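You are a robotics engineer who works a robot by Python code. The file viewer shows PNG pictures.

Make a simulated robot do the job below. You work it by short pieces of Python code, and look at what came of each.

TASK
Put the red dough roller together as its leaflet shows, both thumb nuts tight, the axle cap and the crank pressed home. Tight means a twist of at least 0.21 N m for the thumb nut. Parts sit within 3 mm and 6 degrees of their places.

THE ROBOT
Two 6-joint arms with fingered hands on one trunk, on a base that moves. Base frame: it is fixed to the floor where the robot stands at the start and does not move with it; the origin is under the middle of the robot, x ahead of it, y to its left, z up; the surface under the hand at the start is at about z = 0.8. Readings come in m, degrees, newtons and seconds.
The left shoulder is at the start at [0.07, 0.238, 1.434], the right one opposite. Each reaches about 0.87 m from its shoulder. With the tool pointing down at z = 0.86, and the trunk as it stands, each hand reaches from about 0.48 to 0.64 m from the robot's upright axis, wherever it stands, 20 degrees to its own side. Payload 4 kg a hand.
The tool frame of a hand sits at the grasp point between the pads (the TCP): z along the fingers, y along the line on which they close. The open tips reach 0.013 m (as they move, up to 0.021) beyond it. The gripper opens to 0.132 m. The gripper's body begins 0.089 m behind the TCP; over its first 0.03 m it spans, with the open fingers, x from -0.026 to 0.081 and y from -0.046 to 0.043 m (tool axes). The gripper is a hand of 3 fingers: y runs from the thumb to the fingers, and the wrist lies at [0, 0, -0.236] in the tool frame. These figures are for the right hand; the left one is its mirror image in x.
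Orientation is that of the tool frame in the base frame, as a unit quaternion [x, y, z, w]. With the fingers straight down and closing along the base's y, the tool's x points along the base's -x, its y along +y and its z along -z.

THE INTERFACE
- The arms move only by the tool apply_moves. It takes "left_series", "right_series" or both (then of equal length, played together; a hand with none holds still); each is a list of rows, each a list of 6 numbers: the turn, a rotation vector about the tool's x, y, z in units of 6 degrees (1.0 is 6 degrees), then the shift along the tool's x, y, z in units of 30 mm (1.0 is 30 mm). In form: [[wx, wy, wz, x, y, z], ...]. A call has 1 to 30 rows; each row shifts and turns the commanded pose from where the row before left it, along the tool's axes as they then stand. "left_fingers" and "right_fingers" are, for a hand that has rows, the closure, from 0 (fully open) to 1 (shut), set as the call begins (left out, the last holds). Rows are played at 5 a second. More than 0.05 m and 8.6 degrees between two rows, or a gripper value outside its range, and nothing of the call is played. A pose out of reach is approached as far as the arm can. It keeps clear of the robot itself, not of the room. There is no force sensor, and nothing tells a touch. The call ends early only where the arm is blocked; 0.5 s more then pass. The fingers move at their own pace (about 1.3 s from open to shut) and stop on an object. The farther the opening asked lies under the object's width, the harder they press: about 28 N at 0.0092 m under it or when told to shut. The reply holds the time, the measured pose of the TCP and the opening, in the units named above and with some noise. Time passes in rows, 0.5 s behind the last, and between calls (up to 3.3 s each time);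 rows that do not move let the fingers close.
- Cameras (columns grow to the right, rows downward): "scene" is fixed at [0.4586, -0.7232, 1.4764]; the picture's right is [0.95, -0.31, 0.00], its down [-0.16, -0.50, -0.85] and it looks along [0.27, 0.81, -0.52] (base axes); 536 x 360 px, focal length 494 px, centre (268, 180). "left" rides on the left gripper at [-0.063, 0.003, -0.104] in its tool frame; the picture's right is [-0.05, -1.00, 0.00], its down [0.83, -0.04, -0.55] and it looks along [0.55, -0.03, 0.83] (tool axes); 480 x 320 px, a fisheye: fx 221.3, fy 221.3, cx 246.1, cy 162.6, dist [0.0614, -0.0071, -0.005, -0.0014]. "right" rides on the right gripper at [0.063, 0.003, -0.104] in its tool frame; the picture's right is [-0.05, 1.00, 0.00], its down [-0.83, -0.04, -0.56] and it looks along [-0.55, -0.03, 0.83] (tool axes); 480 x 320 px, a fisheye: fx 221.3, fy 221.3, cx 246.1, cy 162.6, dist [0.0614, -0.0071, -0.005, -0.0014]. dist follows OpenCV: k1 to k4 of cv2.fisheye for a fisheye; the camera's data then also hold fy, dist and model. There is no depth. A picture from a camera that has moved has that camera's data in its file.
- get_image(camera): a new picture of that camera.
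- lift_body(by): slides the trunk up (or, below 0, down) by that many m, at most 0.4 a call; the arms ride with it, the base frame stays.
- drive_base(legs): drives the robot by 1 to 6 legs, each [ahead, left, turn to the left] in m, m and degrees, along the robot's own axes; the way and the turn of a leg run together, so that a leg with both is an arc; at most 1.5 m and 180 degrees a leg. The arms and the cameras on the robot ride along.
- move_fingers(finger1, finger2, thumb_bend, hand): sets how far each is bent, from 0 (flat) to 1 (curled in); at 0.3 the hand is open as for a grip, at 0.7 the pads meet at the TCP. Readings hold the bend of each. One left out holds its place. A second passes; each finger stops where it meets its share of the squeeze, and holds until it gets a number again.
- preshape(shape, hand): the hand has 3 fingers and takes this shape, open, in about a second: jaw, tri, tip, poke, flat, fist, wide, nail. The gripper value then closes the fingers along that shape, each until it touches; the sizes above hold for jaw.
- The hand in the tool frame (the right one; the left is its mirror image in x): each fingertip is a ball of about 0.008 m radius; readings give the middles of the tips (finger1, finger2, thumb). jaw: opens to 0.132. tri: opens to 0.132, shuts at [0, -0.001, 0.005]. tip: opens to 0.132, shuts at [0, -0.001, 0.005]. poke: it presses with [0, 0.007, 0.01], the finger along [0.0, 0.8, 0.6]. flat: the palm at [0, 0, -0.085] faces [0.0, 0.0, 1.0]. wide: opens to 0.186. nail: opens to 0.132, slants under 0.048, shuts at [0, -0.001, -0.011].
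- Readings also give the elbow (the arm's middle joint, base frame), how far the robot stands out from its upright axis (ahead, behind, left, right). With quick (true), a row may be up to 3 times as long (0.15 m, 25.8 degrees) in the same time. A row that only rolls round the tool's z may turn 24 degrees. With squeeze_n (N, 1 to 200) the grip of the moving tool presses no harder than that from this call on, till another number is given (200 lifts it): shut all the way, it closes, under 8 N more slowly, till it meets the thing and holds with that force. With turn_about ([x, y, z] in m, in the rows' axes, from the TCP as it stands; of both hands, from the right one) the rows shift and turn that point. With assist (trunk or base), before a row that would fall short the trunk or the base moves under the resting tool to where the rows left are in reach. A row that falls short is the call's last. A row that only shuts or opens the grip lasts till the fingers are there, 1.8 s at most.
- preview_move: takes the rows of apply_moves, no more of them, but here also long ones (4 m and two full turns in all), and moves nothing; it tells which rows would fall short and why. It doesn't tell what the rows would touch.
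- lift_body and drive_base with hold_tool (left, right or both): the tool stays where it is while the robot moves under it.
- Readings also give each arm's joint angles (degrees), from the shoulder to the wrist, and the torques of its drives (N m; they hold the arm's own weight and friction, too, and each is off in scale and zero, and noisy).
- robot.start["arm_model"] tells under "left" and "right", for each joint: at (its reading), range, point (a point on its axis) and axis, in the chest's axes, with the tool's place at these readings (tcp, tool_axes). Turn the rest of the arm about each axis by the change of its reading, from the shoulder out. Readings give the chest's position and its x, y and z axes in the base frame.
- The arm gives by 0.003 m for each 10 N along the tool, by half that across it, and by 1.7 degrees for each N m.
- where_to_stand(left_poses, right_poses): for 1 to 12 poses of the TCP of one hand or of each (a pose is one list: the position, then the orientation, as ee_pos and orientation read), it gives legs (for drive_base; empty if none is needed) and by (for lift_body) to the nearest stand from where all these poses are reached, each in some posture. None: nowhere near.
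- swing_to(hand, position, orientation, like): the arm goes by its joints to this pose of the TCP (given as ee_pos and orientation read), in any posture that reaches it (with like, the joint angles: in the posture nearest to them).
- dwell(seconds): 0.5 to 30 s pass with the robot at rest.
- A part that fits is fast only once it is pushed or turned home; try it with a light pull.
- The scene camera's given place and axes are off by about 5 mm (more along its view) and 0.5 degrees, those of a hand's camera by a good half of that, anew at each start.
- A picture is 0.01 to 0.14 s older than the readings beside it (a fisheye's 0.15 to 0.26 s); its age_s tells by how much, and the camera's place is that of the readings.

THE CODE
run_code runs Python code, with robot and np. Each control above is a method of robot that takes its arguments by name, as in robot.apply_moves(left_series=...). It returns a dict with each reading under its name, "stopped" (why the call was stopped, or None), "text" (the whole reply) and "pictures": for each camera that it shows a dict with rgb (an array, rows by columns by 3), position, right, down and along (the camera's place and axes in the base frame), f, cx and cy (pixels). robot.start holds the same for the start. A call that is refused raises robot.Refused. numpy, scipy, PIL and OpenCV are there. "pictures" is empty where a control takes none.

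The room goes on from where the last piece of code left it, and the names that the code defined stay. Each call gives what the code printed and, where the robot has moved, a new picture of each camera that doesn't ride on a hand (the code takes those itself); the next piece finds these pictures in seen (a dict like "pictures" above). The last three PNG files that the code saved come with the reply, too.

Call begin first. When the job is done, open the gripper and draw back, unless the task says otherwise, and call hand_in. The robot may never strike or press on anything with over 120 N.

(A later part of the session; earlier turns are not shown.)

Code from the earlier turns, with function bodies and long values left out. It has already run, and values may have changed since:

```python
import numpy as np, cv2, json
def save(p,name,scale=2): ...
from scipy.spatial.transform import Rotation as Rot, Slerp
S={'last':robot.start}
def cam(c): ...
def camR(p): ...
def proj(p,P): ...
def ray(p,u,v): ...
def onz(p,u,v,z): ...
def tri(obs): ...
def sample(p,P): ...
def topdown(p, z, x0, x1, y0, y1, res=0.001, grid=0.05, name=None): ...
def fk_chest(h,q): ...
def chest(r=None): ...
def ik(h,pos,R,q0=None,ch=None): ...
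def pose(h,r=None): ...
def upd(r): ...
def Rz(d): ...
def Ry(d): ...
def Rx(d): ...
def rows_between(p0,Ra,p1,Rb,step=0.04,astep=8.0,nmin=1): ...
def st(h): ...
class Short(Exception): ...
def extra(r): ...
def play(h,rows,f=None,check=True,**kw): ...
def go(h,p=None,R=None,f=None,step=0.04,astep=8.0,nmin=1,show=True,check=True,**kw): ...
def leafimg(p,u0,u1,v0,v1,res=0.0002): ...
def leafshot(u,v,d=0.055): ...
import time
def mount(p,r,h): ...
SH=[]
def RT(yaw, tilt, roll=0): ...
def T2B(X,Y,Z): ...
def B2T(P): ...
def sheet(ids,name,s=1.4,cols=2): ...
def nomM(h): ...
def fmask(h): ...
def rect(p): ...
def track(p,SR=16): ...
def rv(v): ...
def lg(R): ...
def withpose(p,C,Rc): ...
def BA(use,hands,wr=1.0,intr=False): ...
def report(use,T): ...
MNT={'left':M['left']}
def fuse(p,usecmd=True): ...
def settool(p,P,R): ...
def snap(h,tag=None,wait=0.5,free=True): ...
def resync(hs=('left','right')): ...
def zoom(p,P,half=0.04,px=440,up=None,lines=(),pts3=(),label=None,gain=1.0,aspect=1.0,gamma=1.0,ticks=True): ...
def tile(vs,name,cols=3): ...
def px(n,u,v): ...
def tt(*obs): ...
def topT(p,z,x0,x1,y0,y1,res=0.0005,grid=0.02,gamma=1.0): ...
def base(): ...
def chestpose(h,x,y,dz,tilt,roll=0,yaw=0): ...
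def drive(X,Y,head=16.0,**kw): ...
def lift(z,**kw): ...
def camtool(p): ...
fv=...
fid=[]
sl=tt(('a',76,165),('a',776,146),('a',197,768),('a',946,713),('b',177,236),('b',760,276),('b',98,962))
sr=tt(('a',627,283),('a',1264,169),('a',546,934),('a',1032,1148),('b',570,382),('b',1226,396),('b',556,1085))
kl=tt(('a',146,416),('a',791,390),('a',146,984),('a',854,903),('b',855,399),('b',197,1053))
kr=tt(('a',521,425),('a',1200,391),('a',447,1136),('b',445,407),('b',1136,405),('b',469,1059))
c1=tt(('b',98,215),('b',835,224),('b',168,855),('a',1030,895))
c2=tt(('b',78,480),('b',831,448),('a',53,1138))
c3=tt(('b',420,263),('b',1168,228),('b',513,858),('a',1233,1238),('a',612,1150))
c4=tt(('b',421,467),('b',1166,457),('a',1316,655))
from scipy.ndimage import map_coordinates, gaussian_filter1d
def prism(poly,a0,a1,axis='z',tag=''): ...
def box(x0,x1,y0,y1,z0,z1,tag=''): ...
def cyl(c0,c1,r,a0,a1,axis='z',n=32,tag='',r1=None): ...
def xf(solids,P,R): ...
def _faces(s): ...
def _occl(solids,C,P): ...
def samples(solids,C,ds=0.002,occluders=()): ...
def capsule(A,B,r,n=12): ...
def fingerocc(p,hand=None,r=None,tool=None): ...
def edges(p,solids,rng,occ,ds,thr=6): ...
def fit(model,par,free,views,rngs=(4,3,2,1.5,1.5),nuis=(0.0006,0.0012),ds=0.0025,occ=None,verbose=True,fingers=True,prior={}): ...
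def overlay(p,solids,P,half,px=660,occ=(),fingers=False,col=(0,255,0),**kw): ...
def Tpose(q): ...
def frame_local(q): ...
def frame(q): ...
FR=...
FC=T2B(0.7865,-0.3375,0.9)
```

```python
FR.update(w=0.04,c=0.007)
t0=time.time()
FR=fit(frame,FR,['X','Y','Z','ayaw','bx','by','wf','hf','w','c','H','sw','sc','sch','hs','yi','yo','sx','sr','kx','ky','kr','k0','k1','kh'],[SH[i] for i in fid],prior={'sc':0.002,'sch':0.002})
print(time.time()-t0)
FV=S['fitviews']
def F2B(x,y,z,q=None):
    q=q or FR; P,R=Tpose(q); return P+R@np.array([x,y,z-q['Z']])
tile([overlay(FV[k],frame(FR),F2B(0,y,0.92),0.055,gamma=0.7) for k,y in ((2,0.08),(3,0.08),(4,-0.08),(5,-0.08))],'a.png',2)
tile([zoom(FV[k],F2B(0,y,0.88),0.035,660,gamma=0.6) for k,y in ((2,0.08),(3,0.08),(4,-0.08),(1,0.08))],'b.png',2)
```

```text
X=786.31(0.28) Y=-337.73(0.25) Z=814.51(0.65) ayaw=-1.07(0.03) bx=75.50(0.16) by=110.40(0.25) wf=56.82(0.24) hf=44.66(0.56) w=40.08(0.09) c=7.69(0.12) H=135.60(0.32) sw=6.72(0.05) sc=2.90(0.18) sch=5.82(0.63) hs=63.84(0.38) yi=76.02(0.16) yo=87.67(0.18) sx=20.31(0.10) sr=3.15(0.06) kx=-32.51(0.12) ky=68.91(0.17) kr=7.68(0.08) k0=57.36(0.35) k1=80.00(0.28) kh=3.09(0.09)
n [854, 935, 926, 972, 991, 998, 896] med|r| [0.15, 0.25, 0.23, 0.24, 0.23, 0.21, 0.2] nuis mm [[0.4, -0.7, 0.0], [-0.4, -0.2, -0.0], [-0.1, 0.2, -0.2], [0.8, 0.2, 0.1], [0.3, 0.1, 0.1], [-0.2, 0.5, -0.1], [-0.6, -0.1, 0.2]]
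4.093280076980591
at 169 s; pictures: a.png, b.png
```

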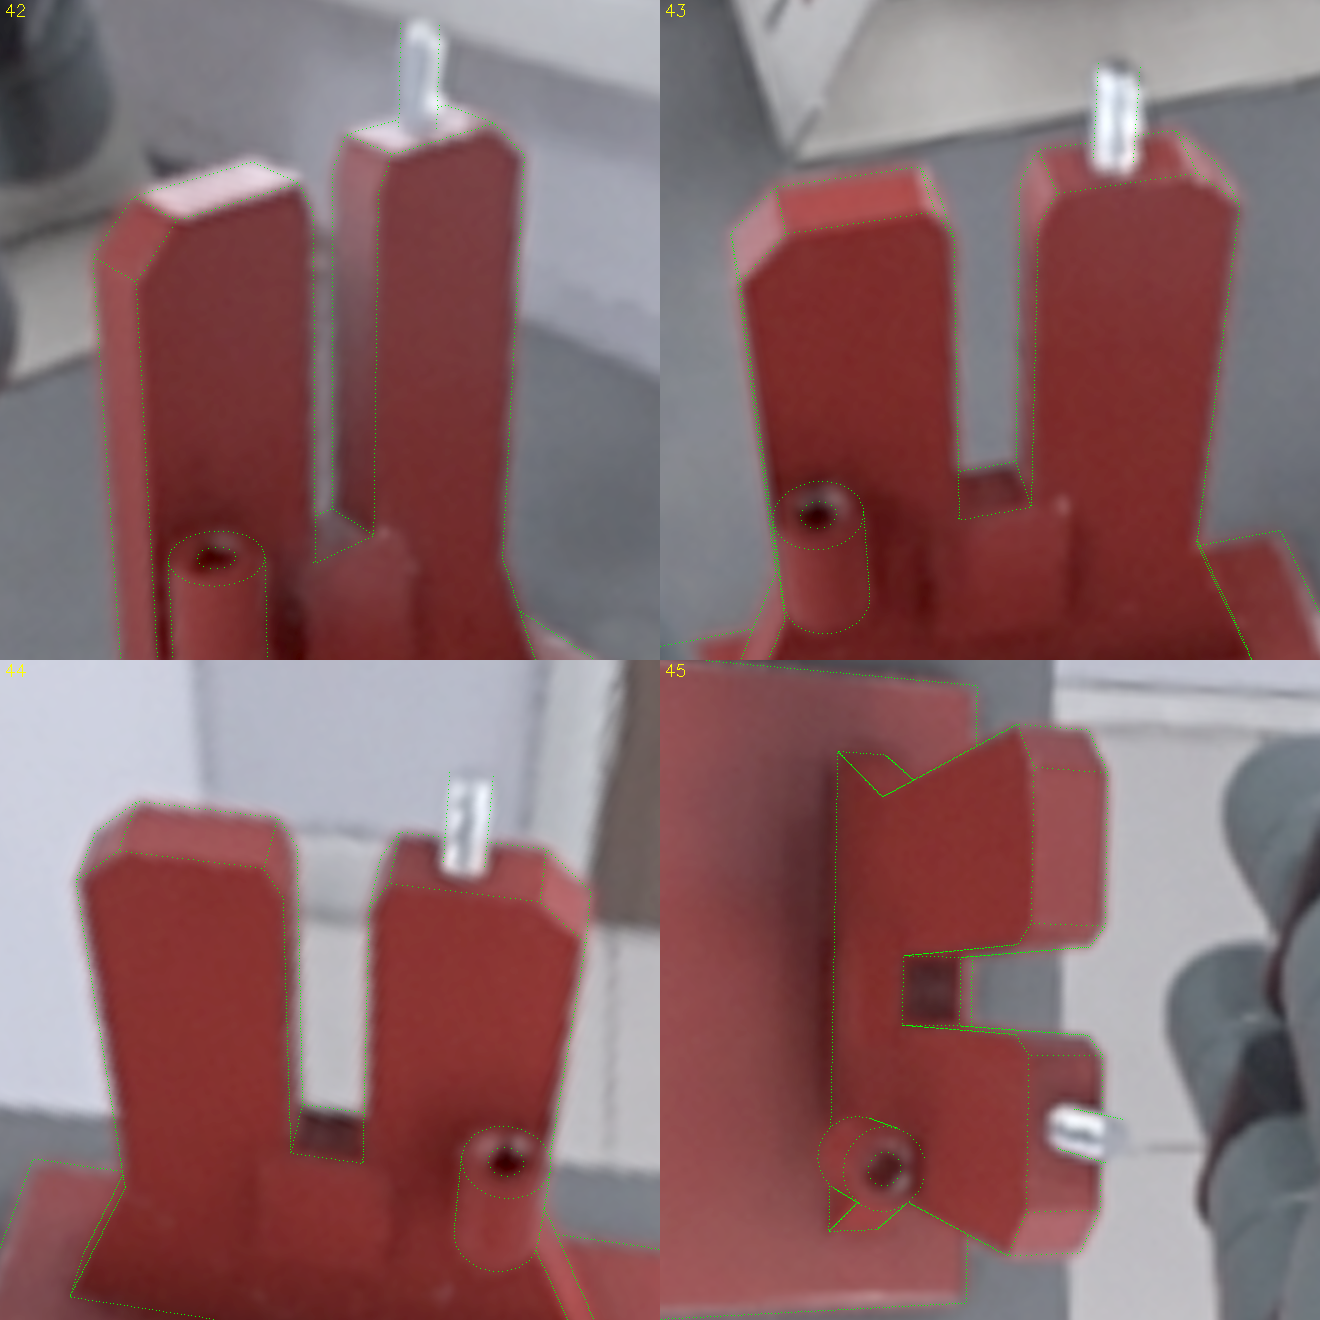

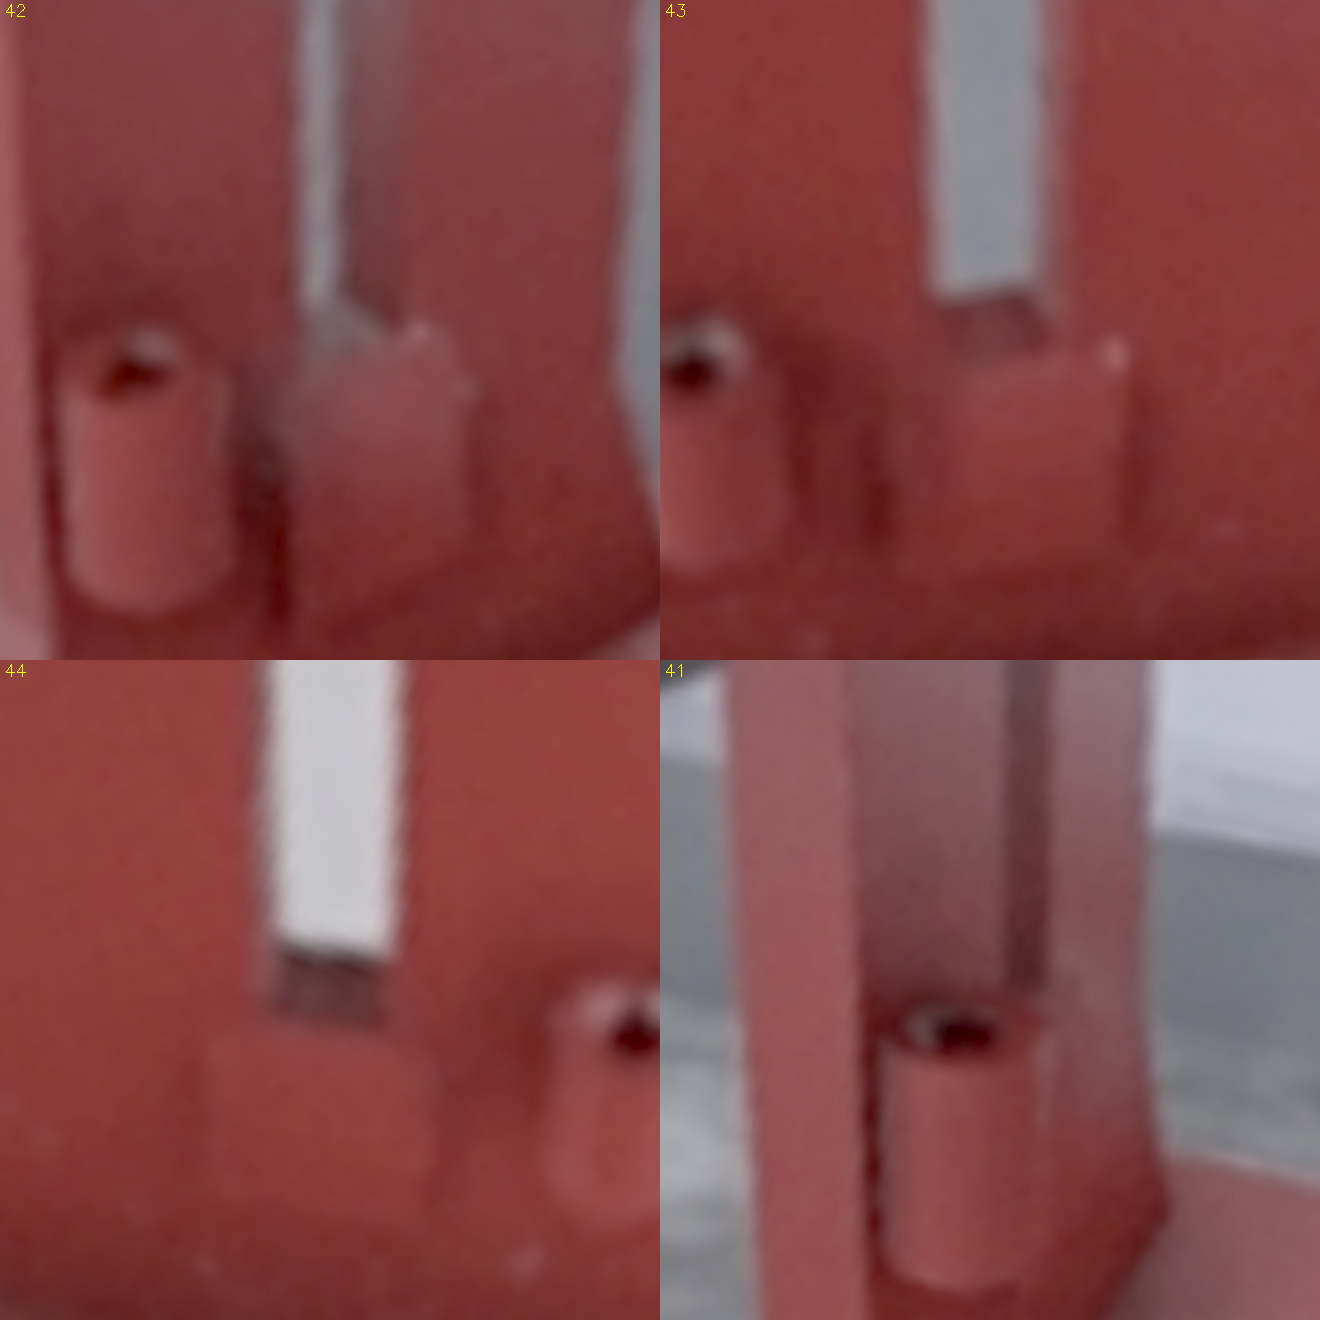

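```python
FR['sh']=0.1525
def roller_local(q): return [cyl(0,0,q['r'],-q['L'],q['L'],'y',48),cyl(0,0,q['ra'],q['L'],q['yl'],'y',24,'no0'),cyl(0,0,q['ra'],-q['L'],-q['yr'],'y',24,'no0')]
def roller(q): return xf(roller_local(q),*Tpose(q))
R1=dict(X=0.657,Y=0.412,Z=0.826,ayaw=np.radians(1.2),r=0.019,L=0.07,ra=0.006,yl=0.088,yr=0.135)
R2=dict(X=0.729,Y=0.414,Z=0.826,ayaw=np.radians(1.2),r=0.019,L=0.07,ra=0.006,yl=0.088,yr=0.112)
vs=[SH[i] for i in (1,2,3,4,6,7,8)]
R1=fit(roller,R1,['X','Y','Z','ayaw','r','L','ra','yl','yr'],vs,rngs=(6,4,3,2,2))
R2=fit(roller,R2,['X','Y','Z','ayaw','r','L','ra','yl','yr'],vs,rngs=(6,4,3,2,2))
tile([overlay(SH[i],roller(R1)+roller(R2),T2B(0.69,0.39,0.826),0.07,330,aspect=2,gamma=0.7,up=T2B(1,0,0)) for i in (1,2,3,4,6,7)],'a.png',2)
def plate_local(q):
    s=[box(-q['w'],q['w'],-q['L'],q['L'],-q['t'],0)]
    for g in (1,-1):
        s+=[cyl(g*q['sx'],g*q['sy'],q['hr'],-0.002,1e-5,n=16,tag='hole'),box(-q['tw'],q['tw'],g*q['ty']-q['tl'],g*q['ty']+q['tl'],-q['t']-q['th'],-q['t'],'no1')]
    return s
def plate(q): return xf(plate_local(q),*Tpose(q))
PL=dict(X=0.731,Y=0.167,Z=0.83,ayaw=np.radians(1.2),w=0.029,L=0.094,t=0.008,sx=0.02,sy=0.082,hr=0.0037,tw=0.006,ty=0.082,tl=0.005,th=0.012)
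def tray_local(q):
    w,t,h,tt_=q['L'],q['t'],q['h'],q['tw']
    s=[prism([(-w,0),(w,0),(w,h),(w-tt_,h),(w-tt_,t),(-w+tt_,t),(-w+tt_,h),(-w,h)],-q['w'],q['w'],'x')]
    for g in (1,-1): s.append(cyl(q['px'],g*q['py'],q['pr'],-q['pl'],0,n=16,tag='no1'))
    return s
def tray(q): return xf(tray_local(q),*Tpose(q))
TR=dict(X=0.617,Y=0.158,Z=0.824,ayaw=np.radians(1.2),w=0.046,L=0.073,t=0.003,h=0.014,tw=0.002,px=0.04,py=0.069,pr=0.003,pl=0.018)
tile([overlay(SH[i],plate(PL)+tray(TR),T2B(0.66,0.16,0.826),0.11,440,aspect=1.5,gamma=0.7) for i in (0,5,6,39)],'b.png',2)
```

```text
X=654.71(0.33) Y=415.08(0.41) Z=825.32(0.78) ayaw=1.76(0.05) r=18.36(0.07) L=69.93(0.23) ra=2.91(0.07) yl=93.03(0.42) yr=138.89(0.45)
n [250, 226, 194, 266, 265, 233, 178] med|r| [0.31, 0.42, 0.17, 0.25, 0.18, 0.26, 0.39] nuis mm [[0.8, -0.4, -0.1], [0.7, -0.5, 0.4], [-1.3, 1.5, 0.0], [0.6, 0.3, 0.1], [-0.5, -0.9, -0.3], [-0.8, 0.3, 0.2], [0.5, -0.3, -0.3]]
X=725.58(0.49) Y=417.21(0.43) Z=825.55(0.80) ayaw=1.96(0.06) r=17.92(0.07) L=70.18(0.24) ra=4.29(0.10) yl=91.29(0.39) yr=116.95(0.39)
n [175, 228, 202, 245, 194, 227, 158] med|r| [0.31, 0.27, 0.3, 0.25, 0.24, 0.23, 0.34] nuis mm [[0.6, -0.3, 0.2], [0.7, -0.5, 0.2], [-1.3, 1.3, 0.0], [0.4, 0.2, 0.3], [-0.5, -0.6, -0.8], [-0.7, 0.4, 0.2], [0.7, -0.5, -0.2]]
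at 169 s; pictures: a.png, b.png
```

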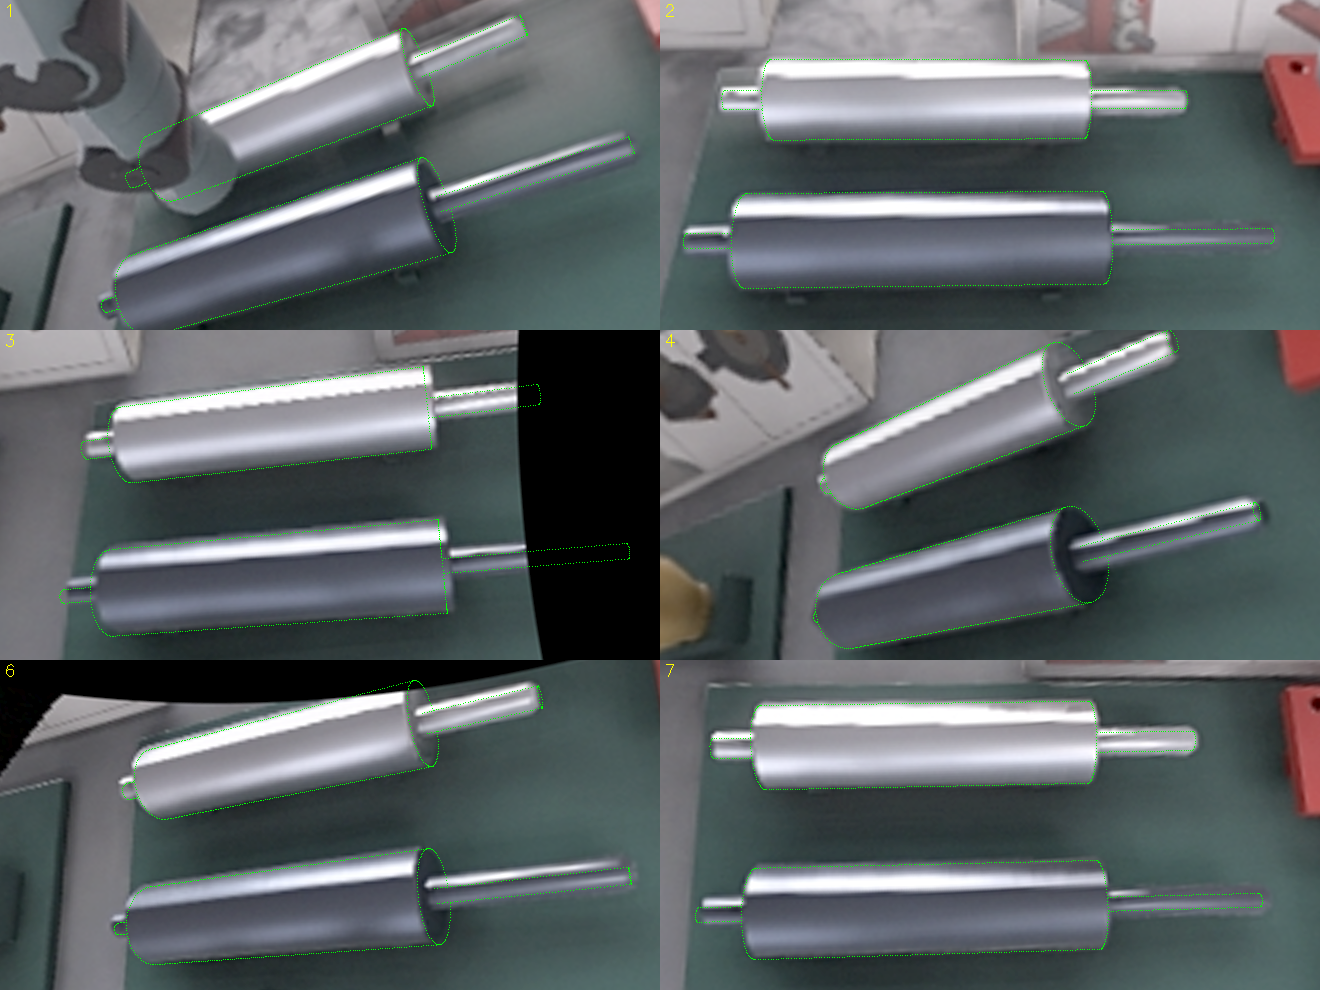

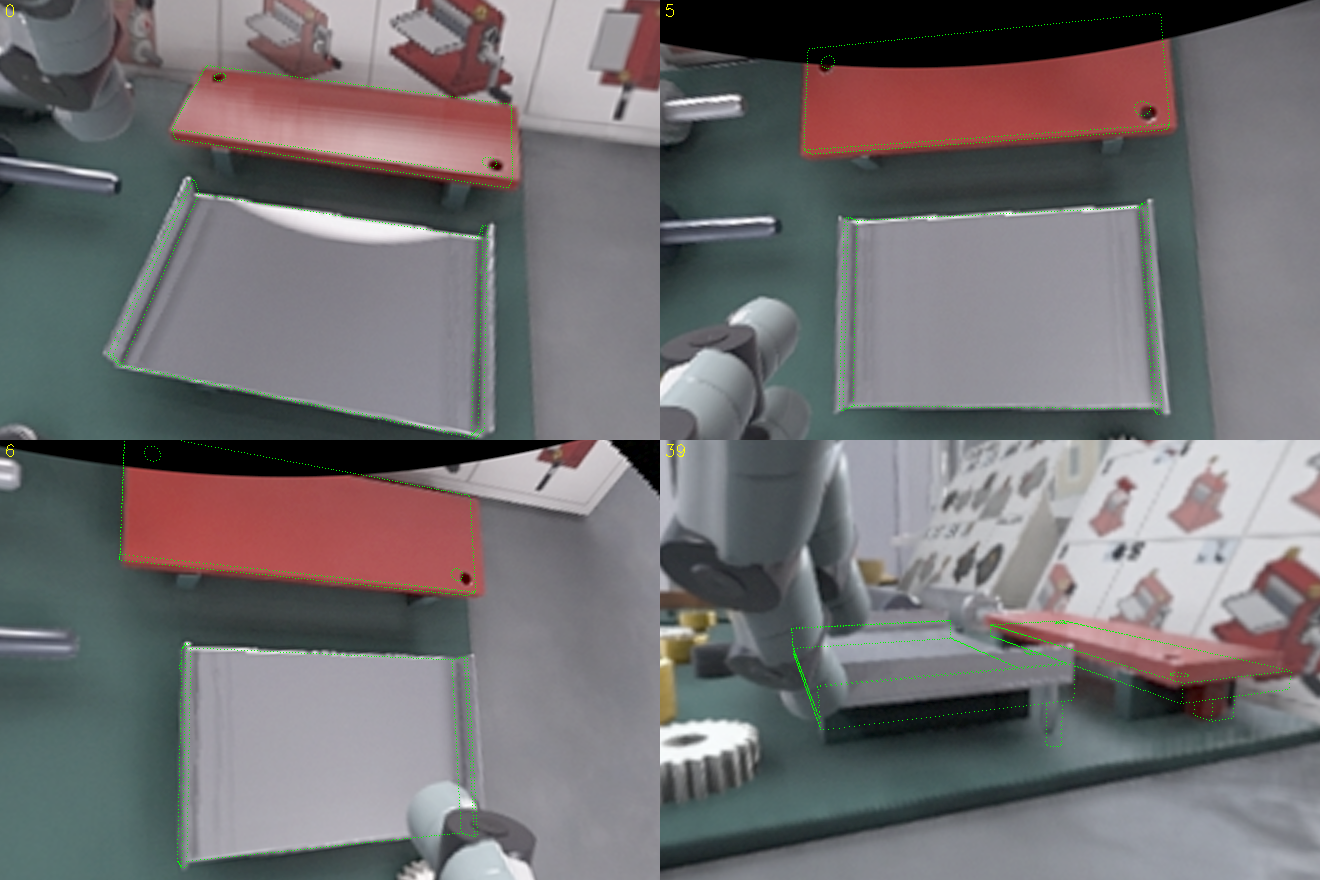

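```python
R1['ra']=R2['ra']=0.006; R1['r']=R2['r']=0.018
go('right',T2B(0.70,-0.34,1.04),RT(15,30,90))
def grip(h,f,n=1,**kw):
    r=play(h,[[0]*6]*n,f,check=False,**kw); return r
tab=[]
for f in [0.1,0.2,0.3,0.4,0.5,0.6,0.7,0.8,0.9,1.0]:
    r=grip('right',f); tp=np.array(r['right_fingertips']); tab.append((f,r['right_gripper_width'])); print(f,r['right_gripper_width'],r['right_bend'],tp.round(4).tolist())
    if f in(0.7,1.0): a=snap('right'); save(a,'a.png' if f==0.7 else 'b.png')
```

```text
right t=172.1 pos [ 0.7637 -0.1483  1.0415] err mm [-0.4 -1.1  1.5] rot err [ 0.02  0.07 -0.01] w 0.1319 q [12.2, -7.5, 0.0, 125.9, -8.1, -107.5, -3.7]
0.1 0.116 [0.34, 0.34, 0.35] [[0.0119, 0.0667, 0.0046], [-0.0121, 0.0672, 0.0054], [-0.0006, -0.0675, 0.0044]]
0.2 0.1061 [0.39, 0.39, 0.38] [[0.0118, 0.0599, 0.0064], [-0.0115, 0.0597, 0.0057], [-0.0005, -0.0624, 0.0046]]
0.3 0.0888 [0.43, 0.43, 0.44] [[0.0119, 0.0535, 0.0057], [-0.0113, 0.0527, 0.0064], [-0.0003, -0.0548, 0.0046]]
0.4 0.0778 [0.46, 0.46, 0.47] [[0.0117, 0.0471, 0.0049], [-0.0121, 0.0468, 0.0051], [0.0, -0.0488, 0.0041]]
0.5 0.0653 [0.5, 0.5, 0.5] [[0.0115, 0.0406, 0.0054], [-0.0118, 0.041, 0.0051], [-0.0002, -0.042, 0.0042]]
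0.6 0.0521 [0.55, 0.55, 0.54] [[0.0117, 0.0326, 0.0048], [-0.0121, 0.033, 0.0051], [0.0003, -0.0355, 0.0038]]
0.7 0.0352 [0.6, 0.6, 0.59] [[0.0118, 0.0243, 0.006], [-0.0117, 0.0238, 0.0045], [0.0001, -0.0248, 0.003]]
0.8 0.0262 [0.62, 0.62, 0.62] [[0.0124, 0.0215, 0.0043], [-0.0114, 0.0218, 0.0049], [0.0, -0.0223, 0.0036]]
0.9 0.0123 [0.67, 0.67, 0.67] [[0.0125, 0.0138, 0.005], [-0.0122, 0.0141, 0.0054], [0.0004, -0.0132, 0.0036]]
1.0 0.0 [0.72, 0.72, 0.7] [[0.0114, 0.0039, 0.0037], [-0.0124, 0.0051, 0.0038], [-0.0004, -0.0017, 0.0037]]
at 184 s; pictures: scene, a.png, b.png
```

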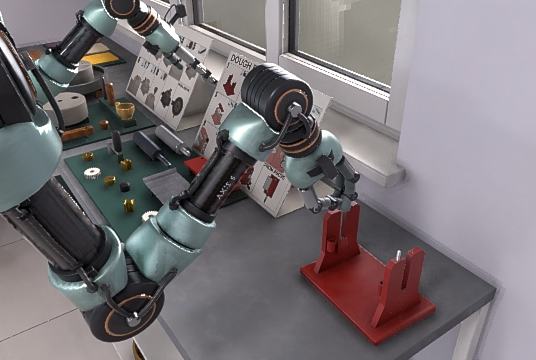

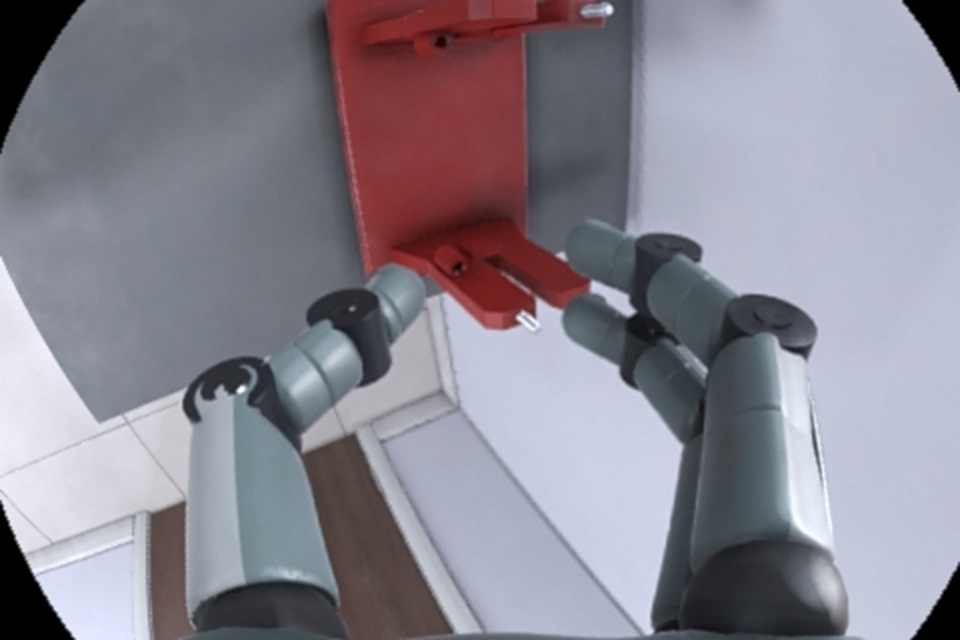

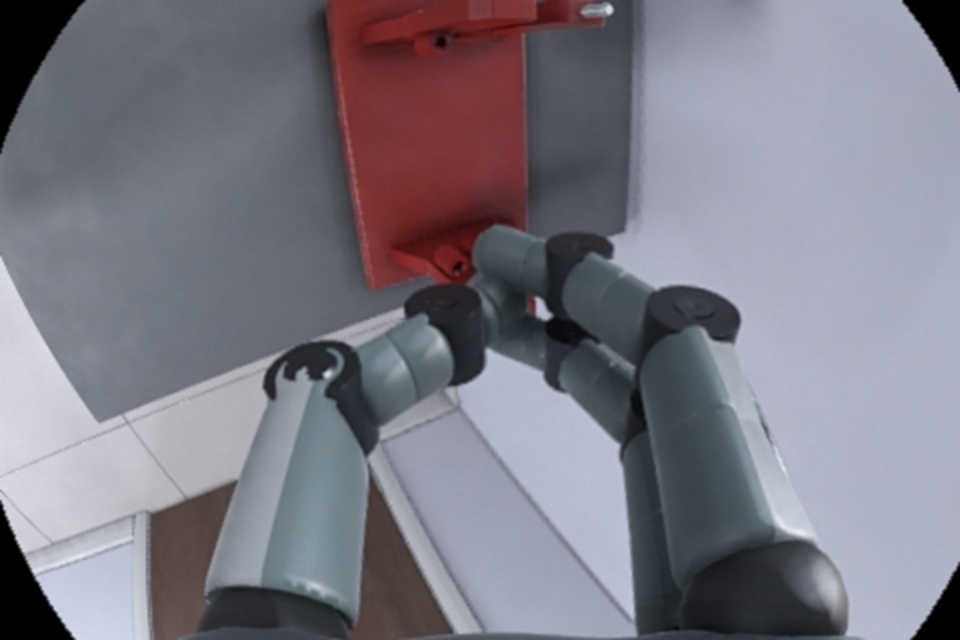

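```python
grip('right',0.7)
go('right',T2B(0.72,-0.33,1.06),RT(15,32,90))
def lookpose(h,target,yaw,pitch,dist,roll=0):
    # camera looks along heading yaw, pitch down; roll=0: picture upright (camera above the tool)
    a=Rz(yaw)@np.array([np.cos(np.radians(pitch)),0,-np.sin(np.radians(pitch))]); r=Rz(yaw)@np.array([0,-1.,0]); Rc=np.stack([r,np.cross(a,r),a],1)@Rz(roll)
    t,Rm=MNT[h]; R=Rc@Rm.T; R=Rot.from_matrix(R).as_matrix(); C=np.array(target)-a*dist
    return C-R@t,R
tg=T2B(0.70,-0.33,1.09)
for yaw in (-75,-60,-45):
  for pitch,roll in ((0,180),(10,180),(20,0),(30,0)):
    P,R=lookpose('left',tg,yaw,pitch,0.27,roll); q,e=ik('left',P,R,[10,30,0,100,60,-70,0 if roll else 100]); print(yaw,pitch,roll,B2T(P),q,round(e,1))
```

```text
Traceback (most recent call last):
  File "code39", line 3, in <module>
    go('right',T2B(0.72,-0.33,1.06),RT(15,32,90))
    ~~^^^^^^^^^^^^^^^^^^^^^^^^^^^^^^^^^^^^^^^^^^^
  File "code6", line 25, in go
    r=play(h,rows[i:i+30],f,check,**kw)
  File "code6", line 10, in play
    raise Short('PREVIEW: '+pv['text'])
Short: PREVIEW: right hand would fall short: row 1 (row 1: the arm would meet the robot's body; short by 0.01 m and 1.0 degrees; the last pose is in reach with the trunk moved by 0.05 m; with assist the robot looks for a place from which the rows are in reach)
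right fingertips at the last pose, as now bent (base frame): [[0.803, -0.114, 1.071], [0.809, -0.138, 1.069], [0.759, -0.139, 1.041]]
at 185 s; pictures: scene
```

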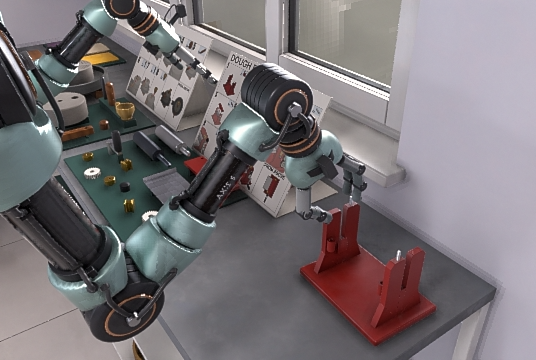

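```python
def lookpose(h,target,yaw,pitch,dist,roll=0):
    a=Rz(yaw)@np.array([np.cos(np.radians(pitch)),0,-np.sin(np.radians(pitch))]); r=Rz(yaw)@np.array([0,-1.,0]); Rc=np.stack([r,np.cross(a,r),a],1)@Rz(roll)
    t,Rm=MNT[h]; R=Rc@Rm.T; R=Rot.from_matrix(R).as_matrix(); C=np.array(target)-a*dist
    return C-R@t,R
tg=T2B(0.69,-0.34,1.06)
for yaw in (-75,-60,-45):
  for pitch,roll in ((0,180),(10,180),(20,0),(30,0)):
    P,R=lookpose('left',tg,yaw,pitch,0.27,roll); q,e=ik('left',P,R,[10,30,0,100,60,-70,-100 if roll else 100]); print(yaw,pitch,roll,B2T(P),q,round(e,1))
st('left')
```

```text
-75 0 180 [ 0.6892 -0.1836  1.0532] [  24.07    -17.3007    0.       92.1099   41.9081 -105.5159 -162.1046] 0.0
-75 10 180 [ 0.6892 -0.1848  1.0804] [  28.8164  -23.        0.       94.5668   28.2239 -114.2641 -160.0744] 0.7
-75 20 0 [ 0.6908 -0.1954  1.1199] [ 20.0336 -10.854    0.      76.8046  93.4392 -87.3553   3.3059] 0.0
-75 30 0 [ 0.6908 -0.208   1.1441] [ 21.6142 -13.2806   0.      85.9522  80.9436 -89.3064  14.3879] 0.0
-60 0 180 [ 0.6487 -0.1892  1.0532] [   9.6369  -23.        0.      109.6865   34.5481 -102.0137 -156.7496] 15.6
-60 10 180 [ 0.649  -0.1903  1.0804] [  17.9861  -23.        0.      108.3364   30.2924 -111.839  -151.3025] 35.9
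-60 20 0 [ 0.6534 -0.2001  1.1199] [  1.7942 -17.3272   0.      99.0429  84.4369 -77.1727   4.4371] 0.0
-60 30 0 [ 0.6567 -0.2123  1.1441] [  4.2204 -21.9842   0.     107.3208  67.9398 -82.3843  16.6282] 0.0
-45 0 180 [ 0.6111 -0.205   1.0532] [  -1.5215  -23.        0.      118.4473   37.906   -95.647  -153.1981] 59.9
-45 10 180 [ 0.6117 -0.206   1.0804] [   7.9573  -23.        0.      118.4111   32.7601 -107.8045 -144.3919] 77.8
-45 20 0 [ 0.6184 -0.2144  1.1199] [-10.7043 -23.       0.     108.453   81.1791 -72.6915  -2.5525] 28.3
-45 30 0 [ 0.6247 -0.2253  1.1441] [ -5.3099 -23.       0.     114.3037  68.8904 -77.7838  12.1556] 45.9
left t=185.5 pos [0.6501 0.3845 1.0965] err mm [ 0.8 -0.1  0.7] rot err [-0.09  0.06  0.23] w 0.1319 q [15.3, 31.6, 0.0, 123.7, 28.7, -94.5, 106.9]
at 185 s; pictures: none, as the robot has not moved
```

```python
go('left',*lookpose('left',tg,-75,20,0.29,0))
def toolview(p,h,x=0.0,res=0.00035,ylim=0.09,z0=-0.13,z1=0.03,r=None):
    P,R=pose(h,r or p['r']); ys=np.arange(-ylim,ylim,res); zs=np.arange(z0,z1,res); Yg,Zg=np.meshgrid(ys,zs)
    im=sample(p,P+np.stack([np.full_like(Yg,x),Yg,Zg],-1)@R.T).copy(); im=(255*(im/255.)**0.7).astype(np.uint8); ov=im.copy()
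    for g in np.arange(-0.2,0.2,0.02):
        cv2.line(ov,(int(round((g+ylim)/res)),0),(int(round((g+ylim)/res)),9999),(0,255,255) if abs(g)>1e-6 else (255,0,0),1); cv2.line(ov,(0,int(round((g-z0)/res))),(9999,int(round((g-z0)/res))),(0,255,255) if abs(g)>1e-6 else (255,0,0),1)
    return {'rgb':cv2.addWeighted(ov,.35,im,.65,0)}
vs=[]
for shp,fs in (('jaw',(0.7,0.5)),('tri',(0.8,)),('tip',(0.8,)),('nail',(0.7,0.85))):
    upd(robot.preshape(shape=shp,hand='right'))
    for f in fs:
        r=grip('right',f); a=snap('left'); print(shp,f,r['right_gripper_width'],r['right_bend'],r['right_fingertips']); vs.append(toolview(a,'right',0.006,0.0004))
tile(vs,'a.png',3); save(a,'b.png')
```

```text
left t=189.5 pos [0.7141 0.01   1.1274] err mm [1.1 1.8 0.7] rot err [-0.06  0.07 -0.08] w 0.1319 q [19.8, -8.6, 0.0, 79.5, 95.6, -87.7, 5.7]
jaw 0.7 0.0397 [0.58, 0.58, 0.58] [[0.0123, 0.0274, 0.0052], [-0.0111, 0.0269, 0.0051], [0.0001, -0.0289, 0.0039]]
jaw 0.5 0.0648 [0.5, 0.5, 0.5] [[0.0111, 0.0413, 0.0053], [-0.0124, 0.0408, 0.0053], [0.0006, -0.0415, 0.0042]]
tri 0.8 0.0253 [0.64, 0.64, 0.62] [[0.0128, 0.0175, 0.0052], [-0.0129, 0.018, 0.0049], [0.0005, -0.0211, 0.0041]]
tip 0.8 0.0254 [0.63, 0.63, 0.62] [[0.012, 0.0198, 0.0051], [-0.0122, 0.0207, 0.0054], [0.0005, -0.0218, 0.0037]]
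nail 0.7 0.0399 [0.62, 0.62, 0.43] [[0.0121, 0.0286, -0.0113], [-0.0125, 0.0278, -0.0107], [0.0001, -0.031, -0.0113]]
nail 0.85 0.0195 [0.71, 0.71, 0.53] [[0.0121, 0.0158, -0.0113], [-0.0119, 0.0166, -0.0113], [0.0001, -0.0194, -0.0123]]
at 208 s; pictures: scene, a.png, b.png
```

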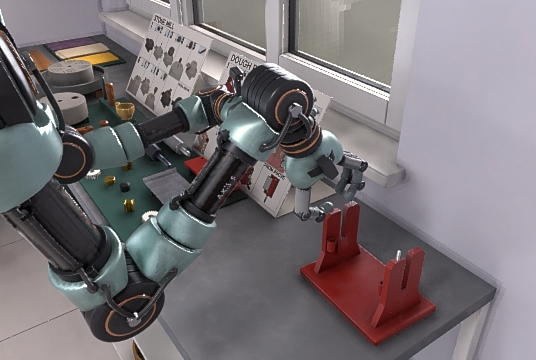

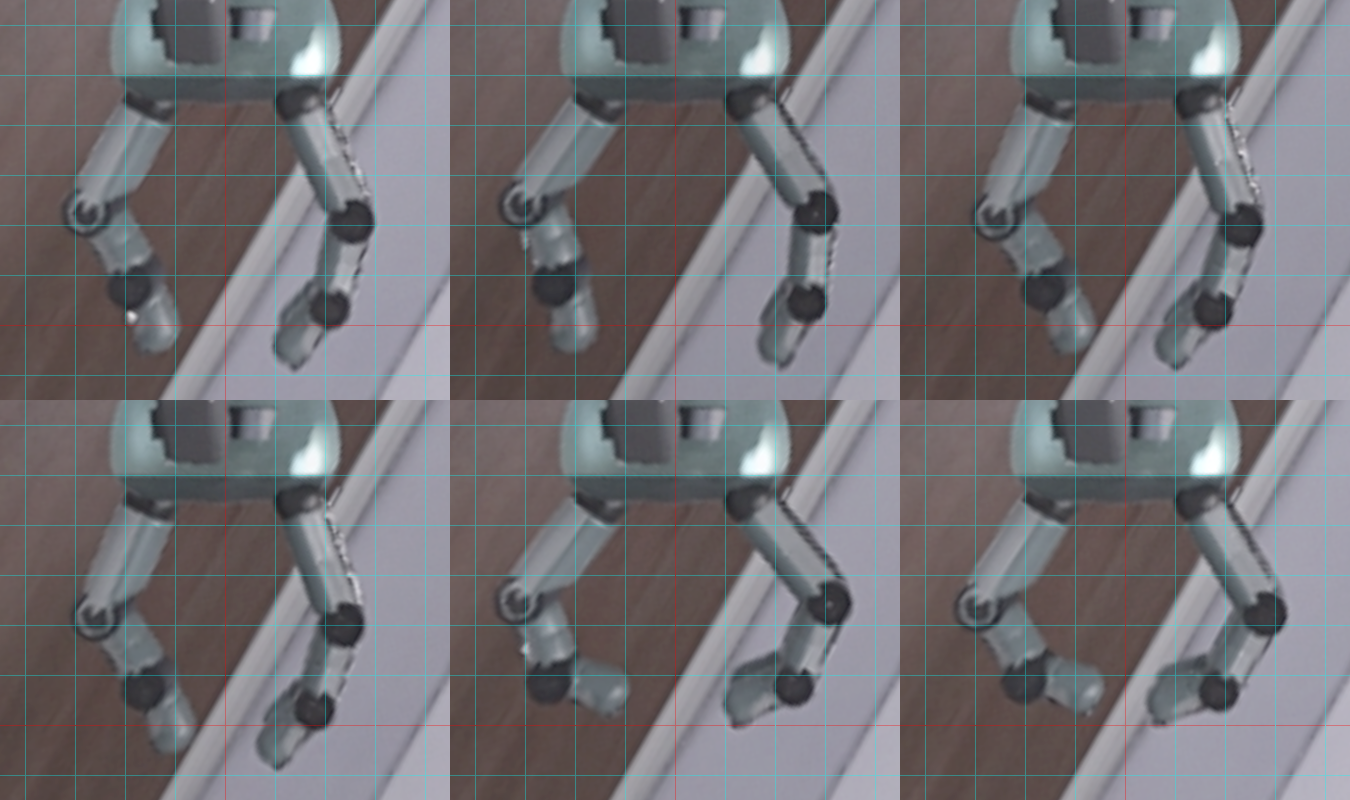

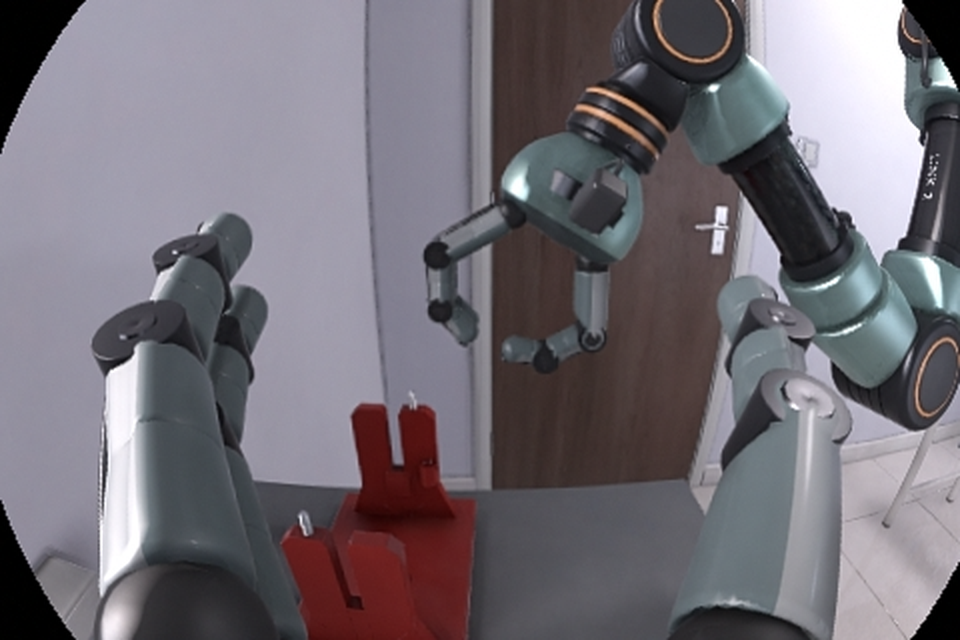

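```python
upd(robot.preshape(shape='jaw',hand='right'))
b=SH[-1]
tile([topT(SH[i],0.0,-1.2,1.0,-0.5,2.2,0.004,0.2) for i in (3,7,6,22)],'a.png',2)
tile([topT(b,0.0,-1.2,1.2,-2.6,0,0.004,0.2),topT(SH[44],0.0,-1.2,1.2,-2.6,0,0.004,0.2)],'b.png',2)
```

```text
at 209 s; pictures: scene, a.png, b.png
```

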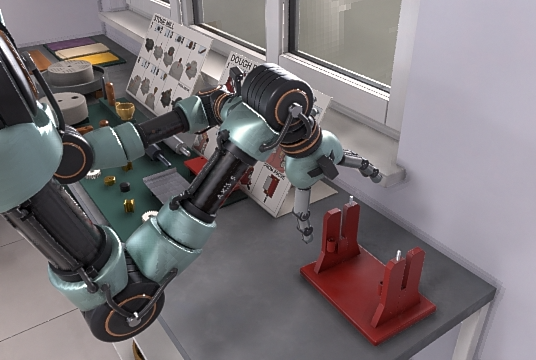

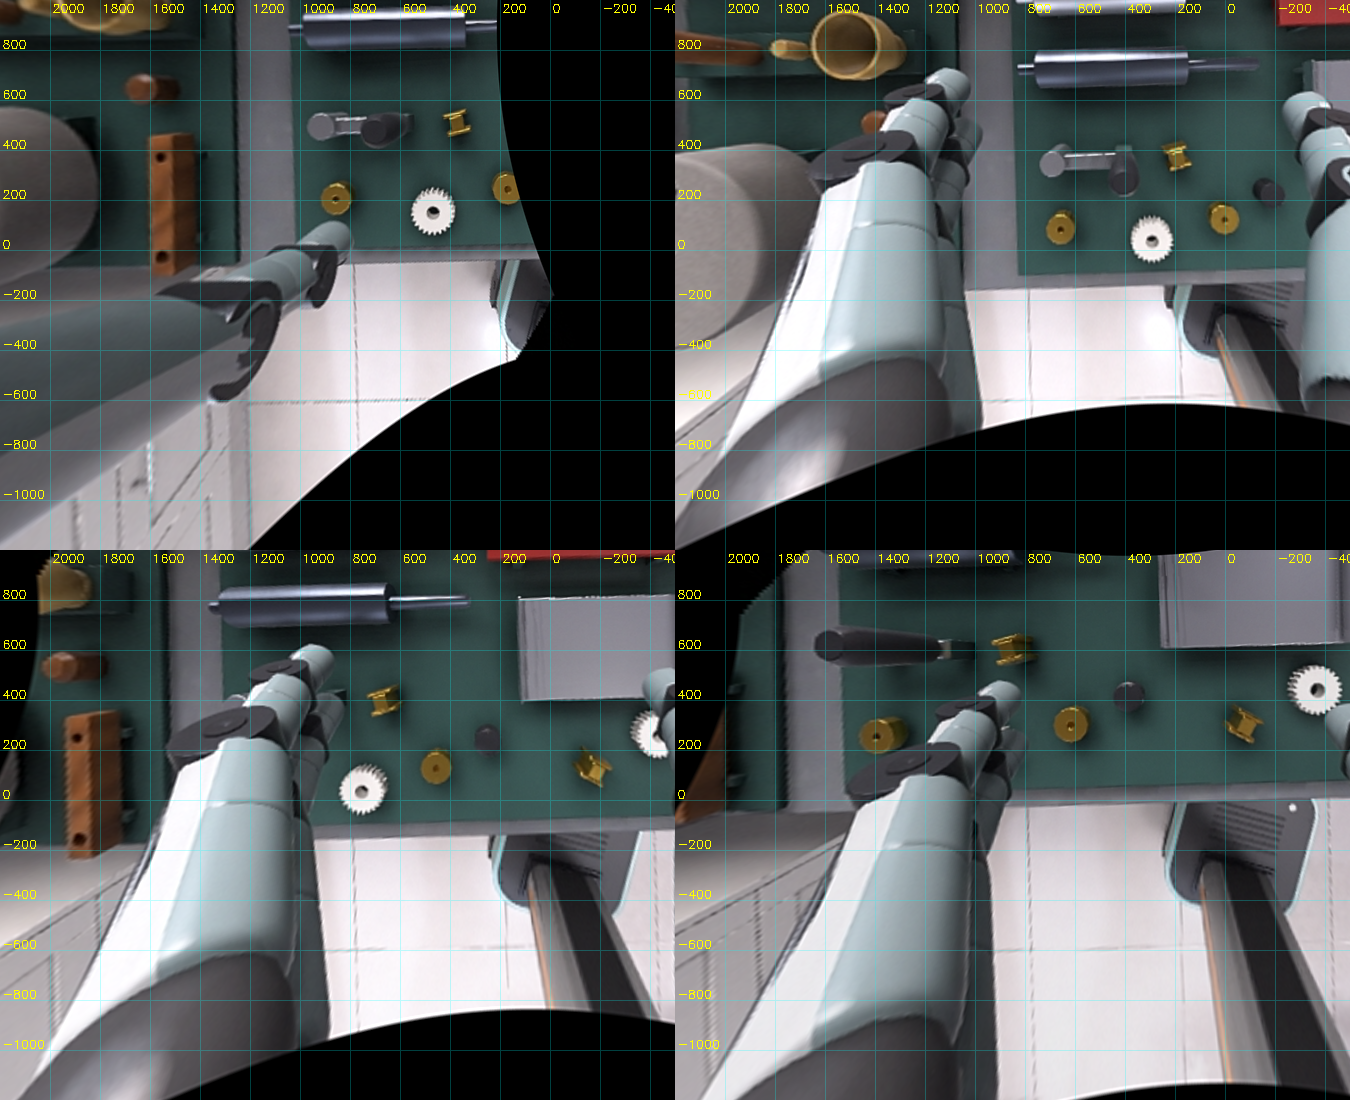

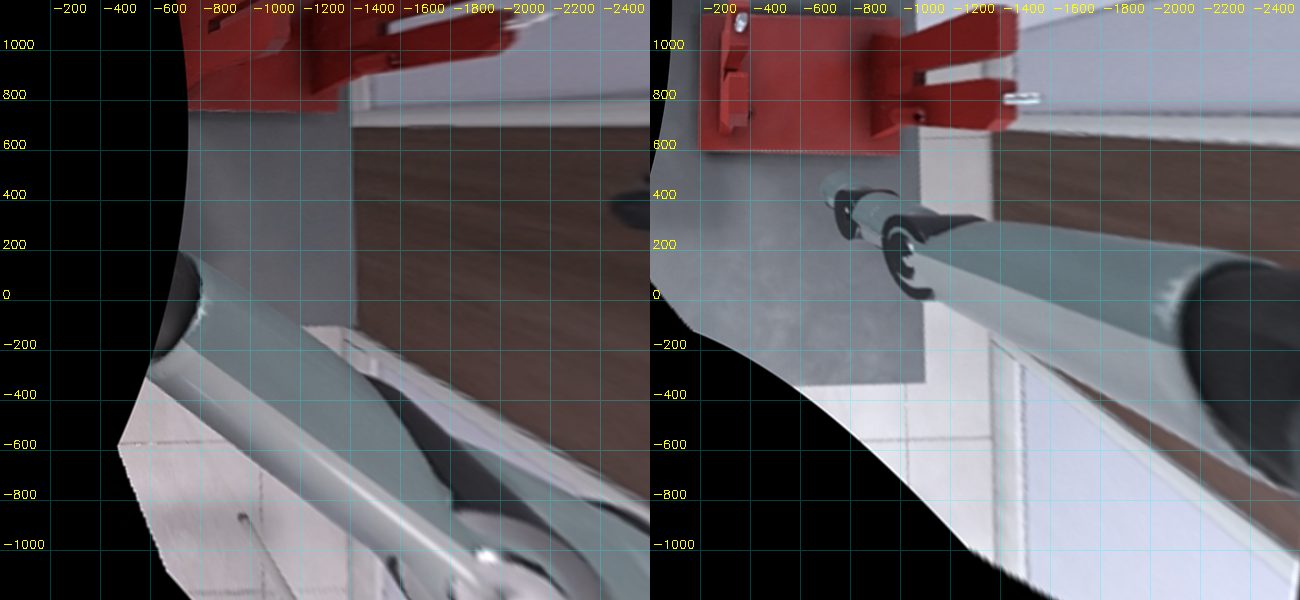

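```python
def fingerchain(h,tips):
    out=[]
    for k,tip in enumerate(tips):
        tip=np.array(tip); x=tip[0]; y=abs(tip[1])
        if k<2:
            ys=[0.008,0.0205,0.027,0.041,0.074]; j1=(np.interp(y,ys,[0.041,0.046,0.050,0.056,0.068]),np.interp(y,ys,[-0.04,-0.04,-0.042,-0.045,-0.052])); j2=(np.interp(y,ys,[0.025,0.035,0.041,0.052,0.077]),np.interp(y,ys,[-0.006,-0.007,-0.008,-0.011,-0.016])); g=1
        else:
            ys=[0.009,0.022,0.029,0.0415,0.075]; j1=(np.interp(y,ys,[0.045,0.051,0.055,0.061,0.072]),np.interp(y,ys,[-0.042,-0.043,-0.044,-0.047,-0.053])); j2=(np.interp(y,ys,[0.021,0.032,0.039,0.048,0.075]),np.interp(y,ys,[-0.012,-0.013,-0.014,-0.016,-0.018])); g=-1
        out.append(np.array([(x,g*0.030,-0.088),(x,g*j1[0],j1[1]),(x,g*j2[0],j2[1]),tip]))
    return out
def fingerocc(p,hand=None,r=None,tool=None,m=0.0025):
    h=hand or p['hand']; r=r or p['r']; P,R=tool or p['tool']; out=[]
    for ch in fingerchain(h,r[h+'_fingertips']):
        for a,b,rad in zip(ch[:-1],ch[1:],(0.012,0.0105,0.0085)):
            u=(b-a)/np.linalg.norm(b-a); out.append(capsule(P+R@(a-u*0.007),P+R@(b+u*(0.0075+m)),rad+m))
    return out
vv=[SH[i] for i in (1,2,3,4,5,6,7,22)]
tile([zoom(p,T2B(0.567,0.43,0.85),0.06,440,gamma=0.6) for p in vv[:6]],'a.png',3)
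tile([zoom(p,T2B(0.567,0.43,0.85),0.06,440,gamma=0.6) for p in vv[6:]]+[zoom(SH[39],T2B(0.55,0.2,0.82),0.06,440,gamma=0.6)],'b.png',3)
```

```text
at 209 s; pictures: a.png, b.png
```

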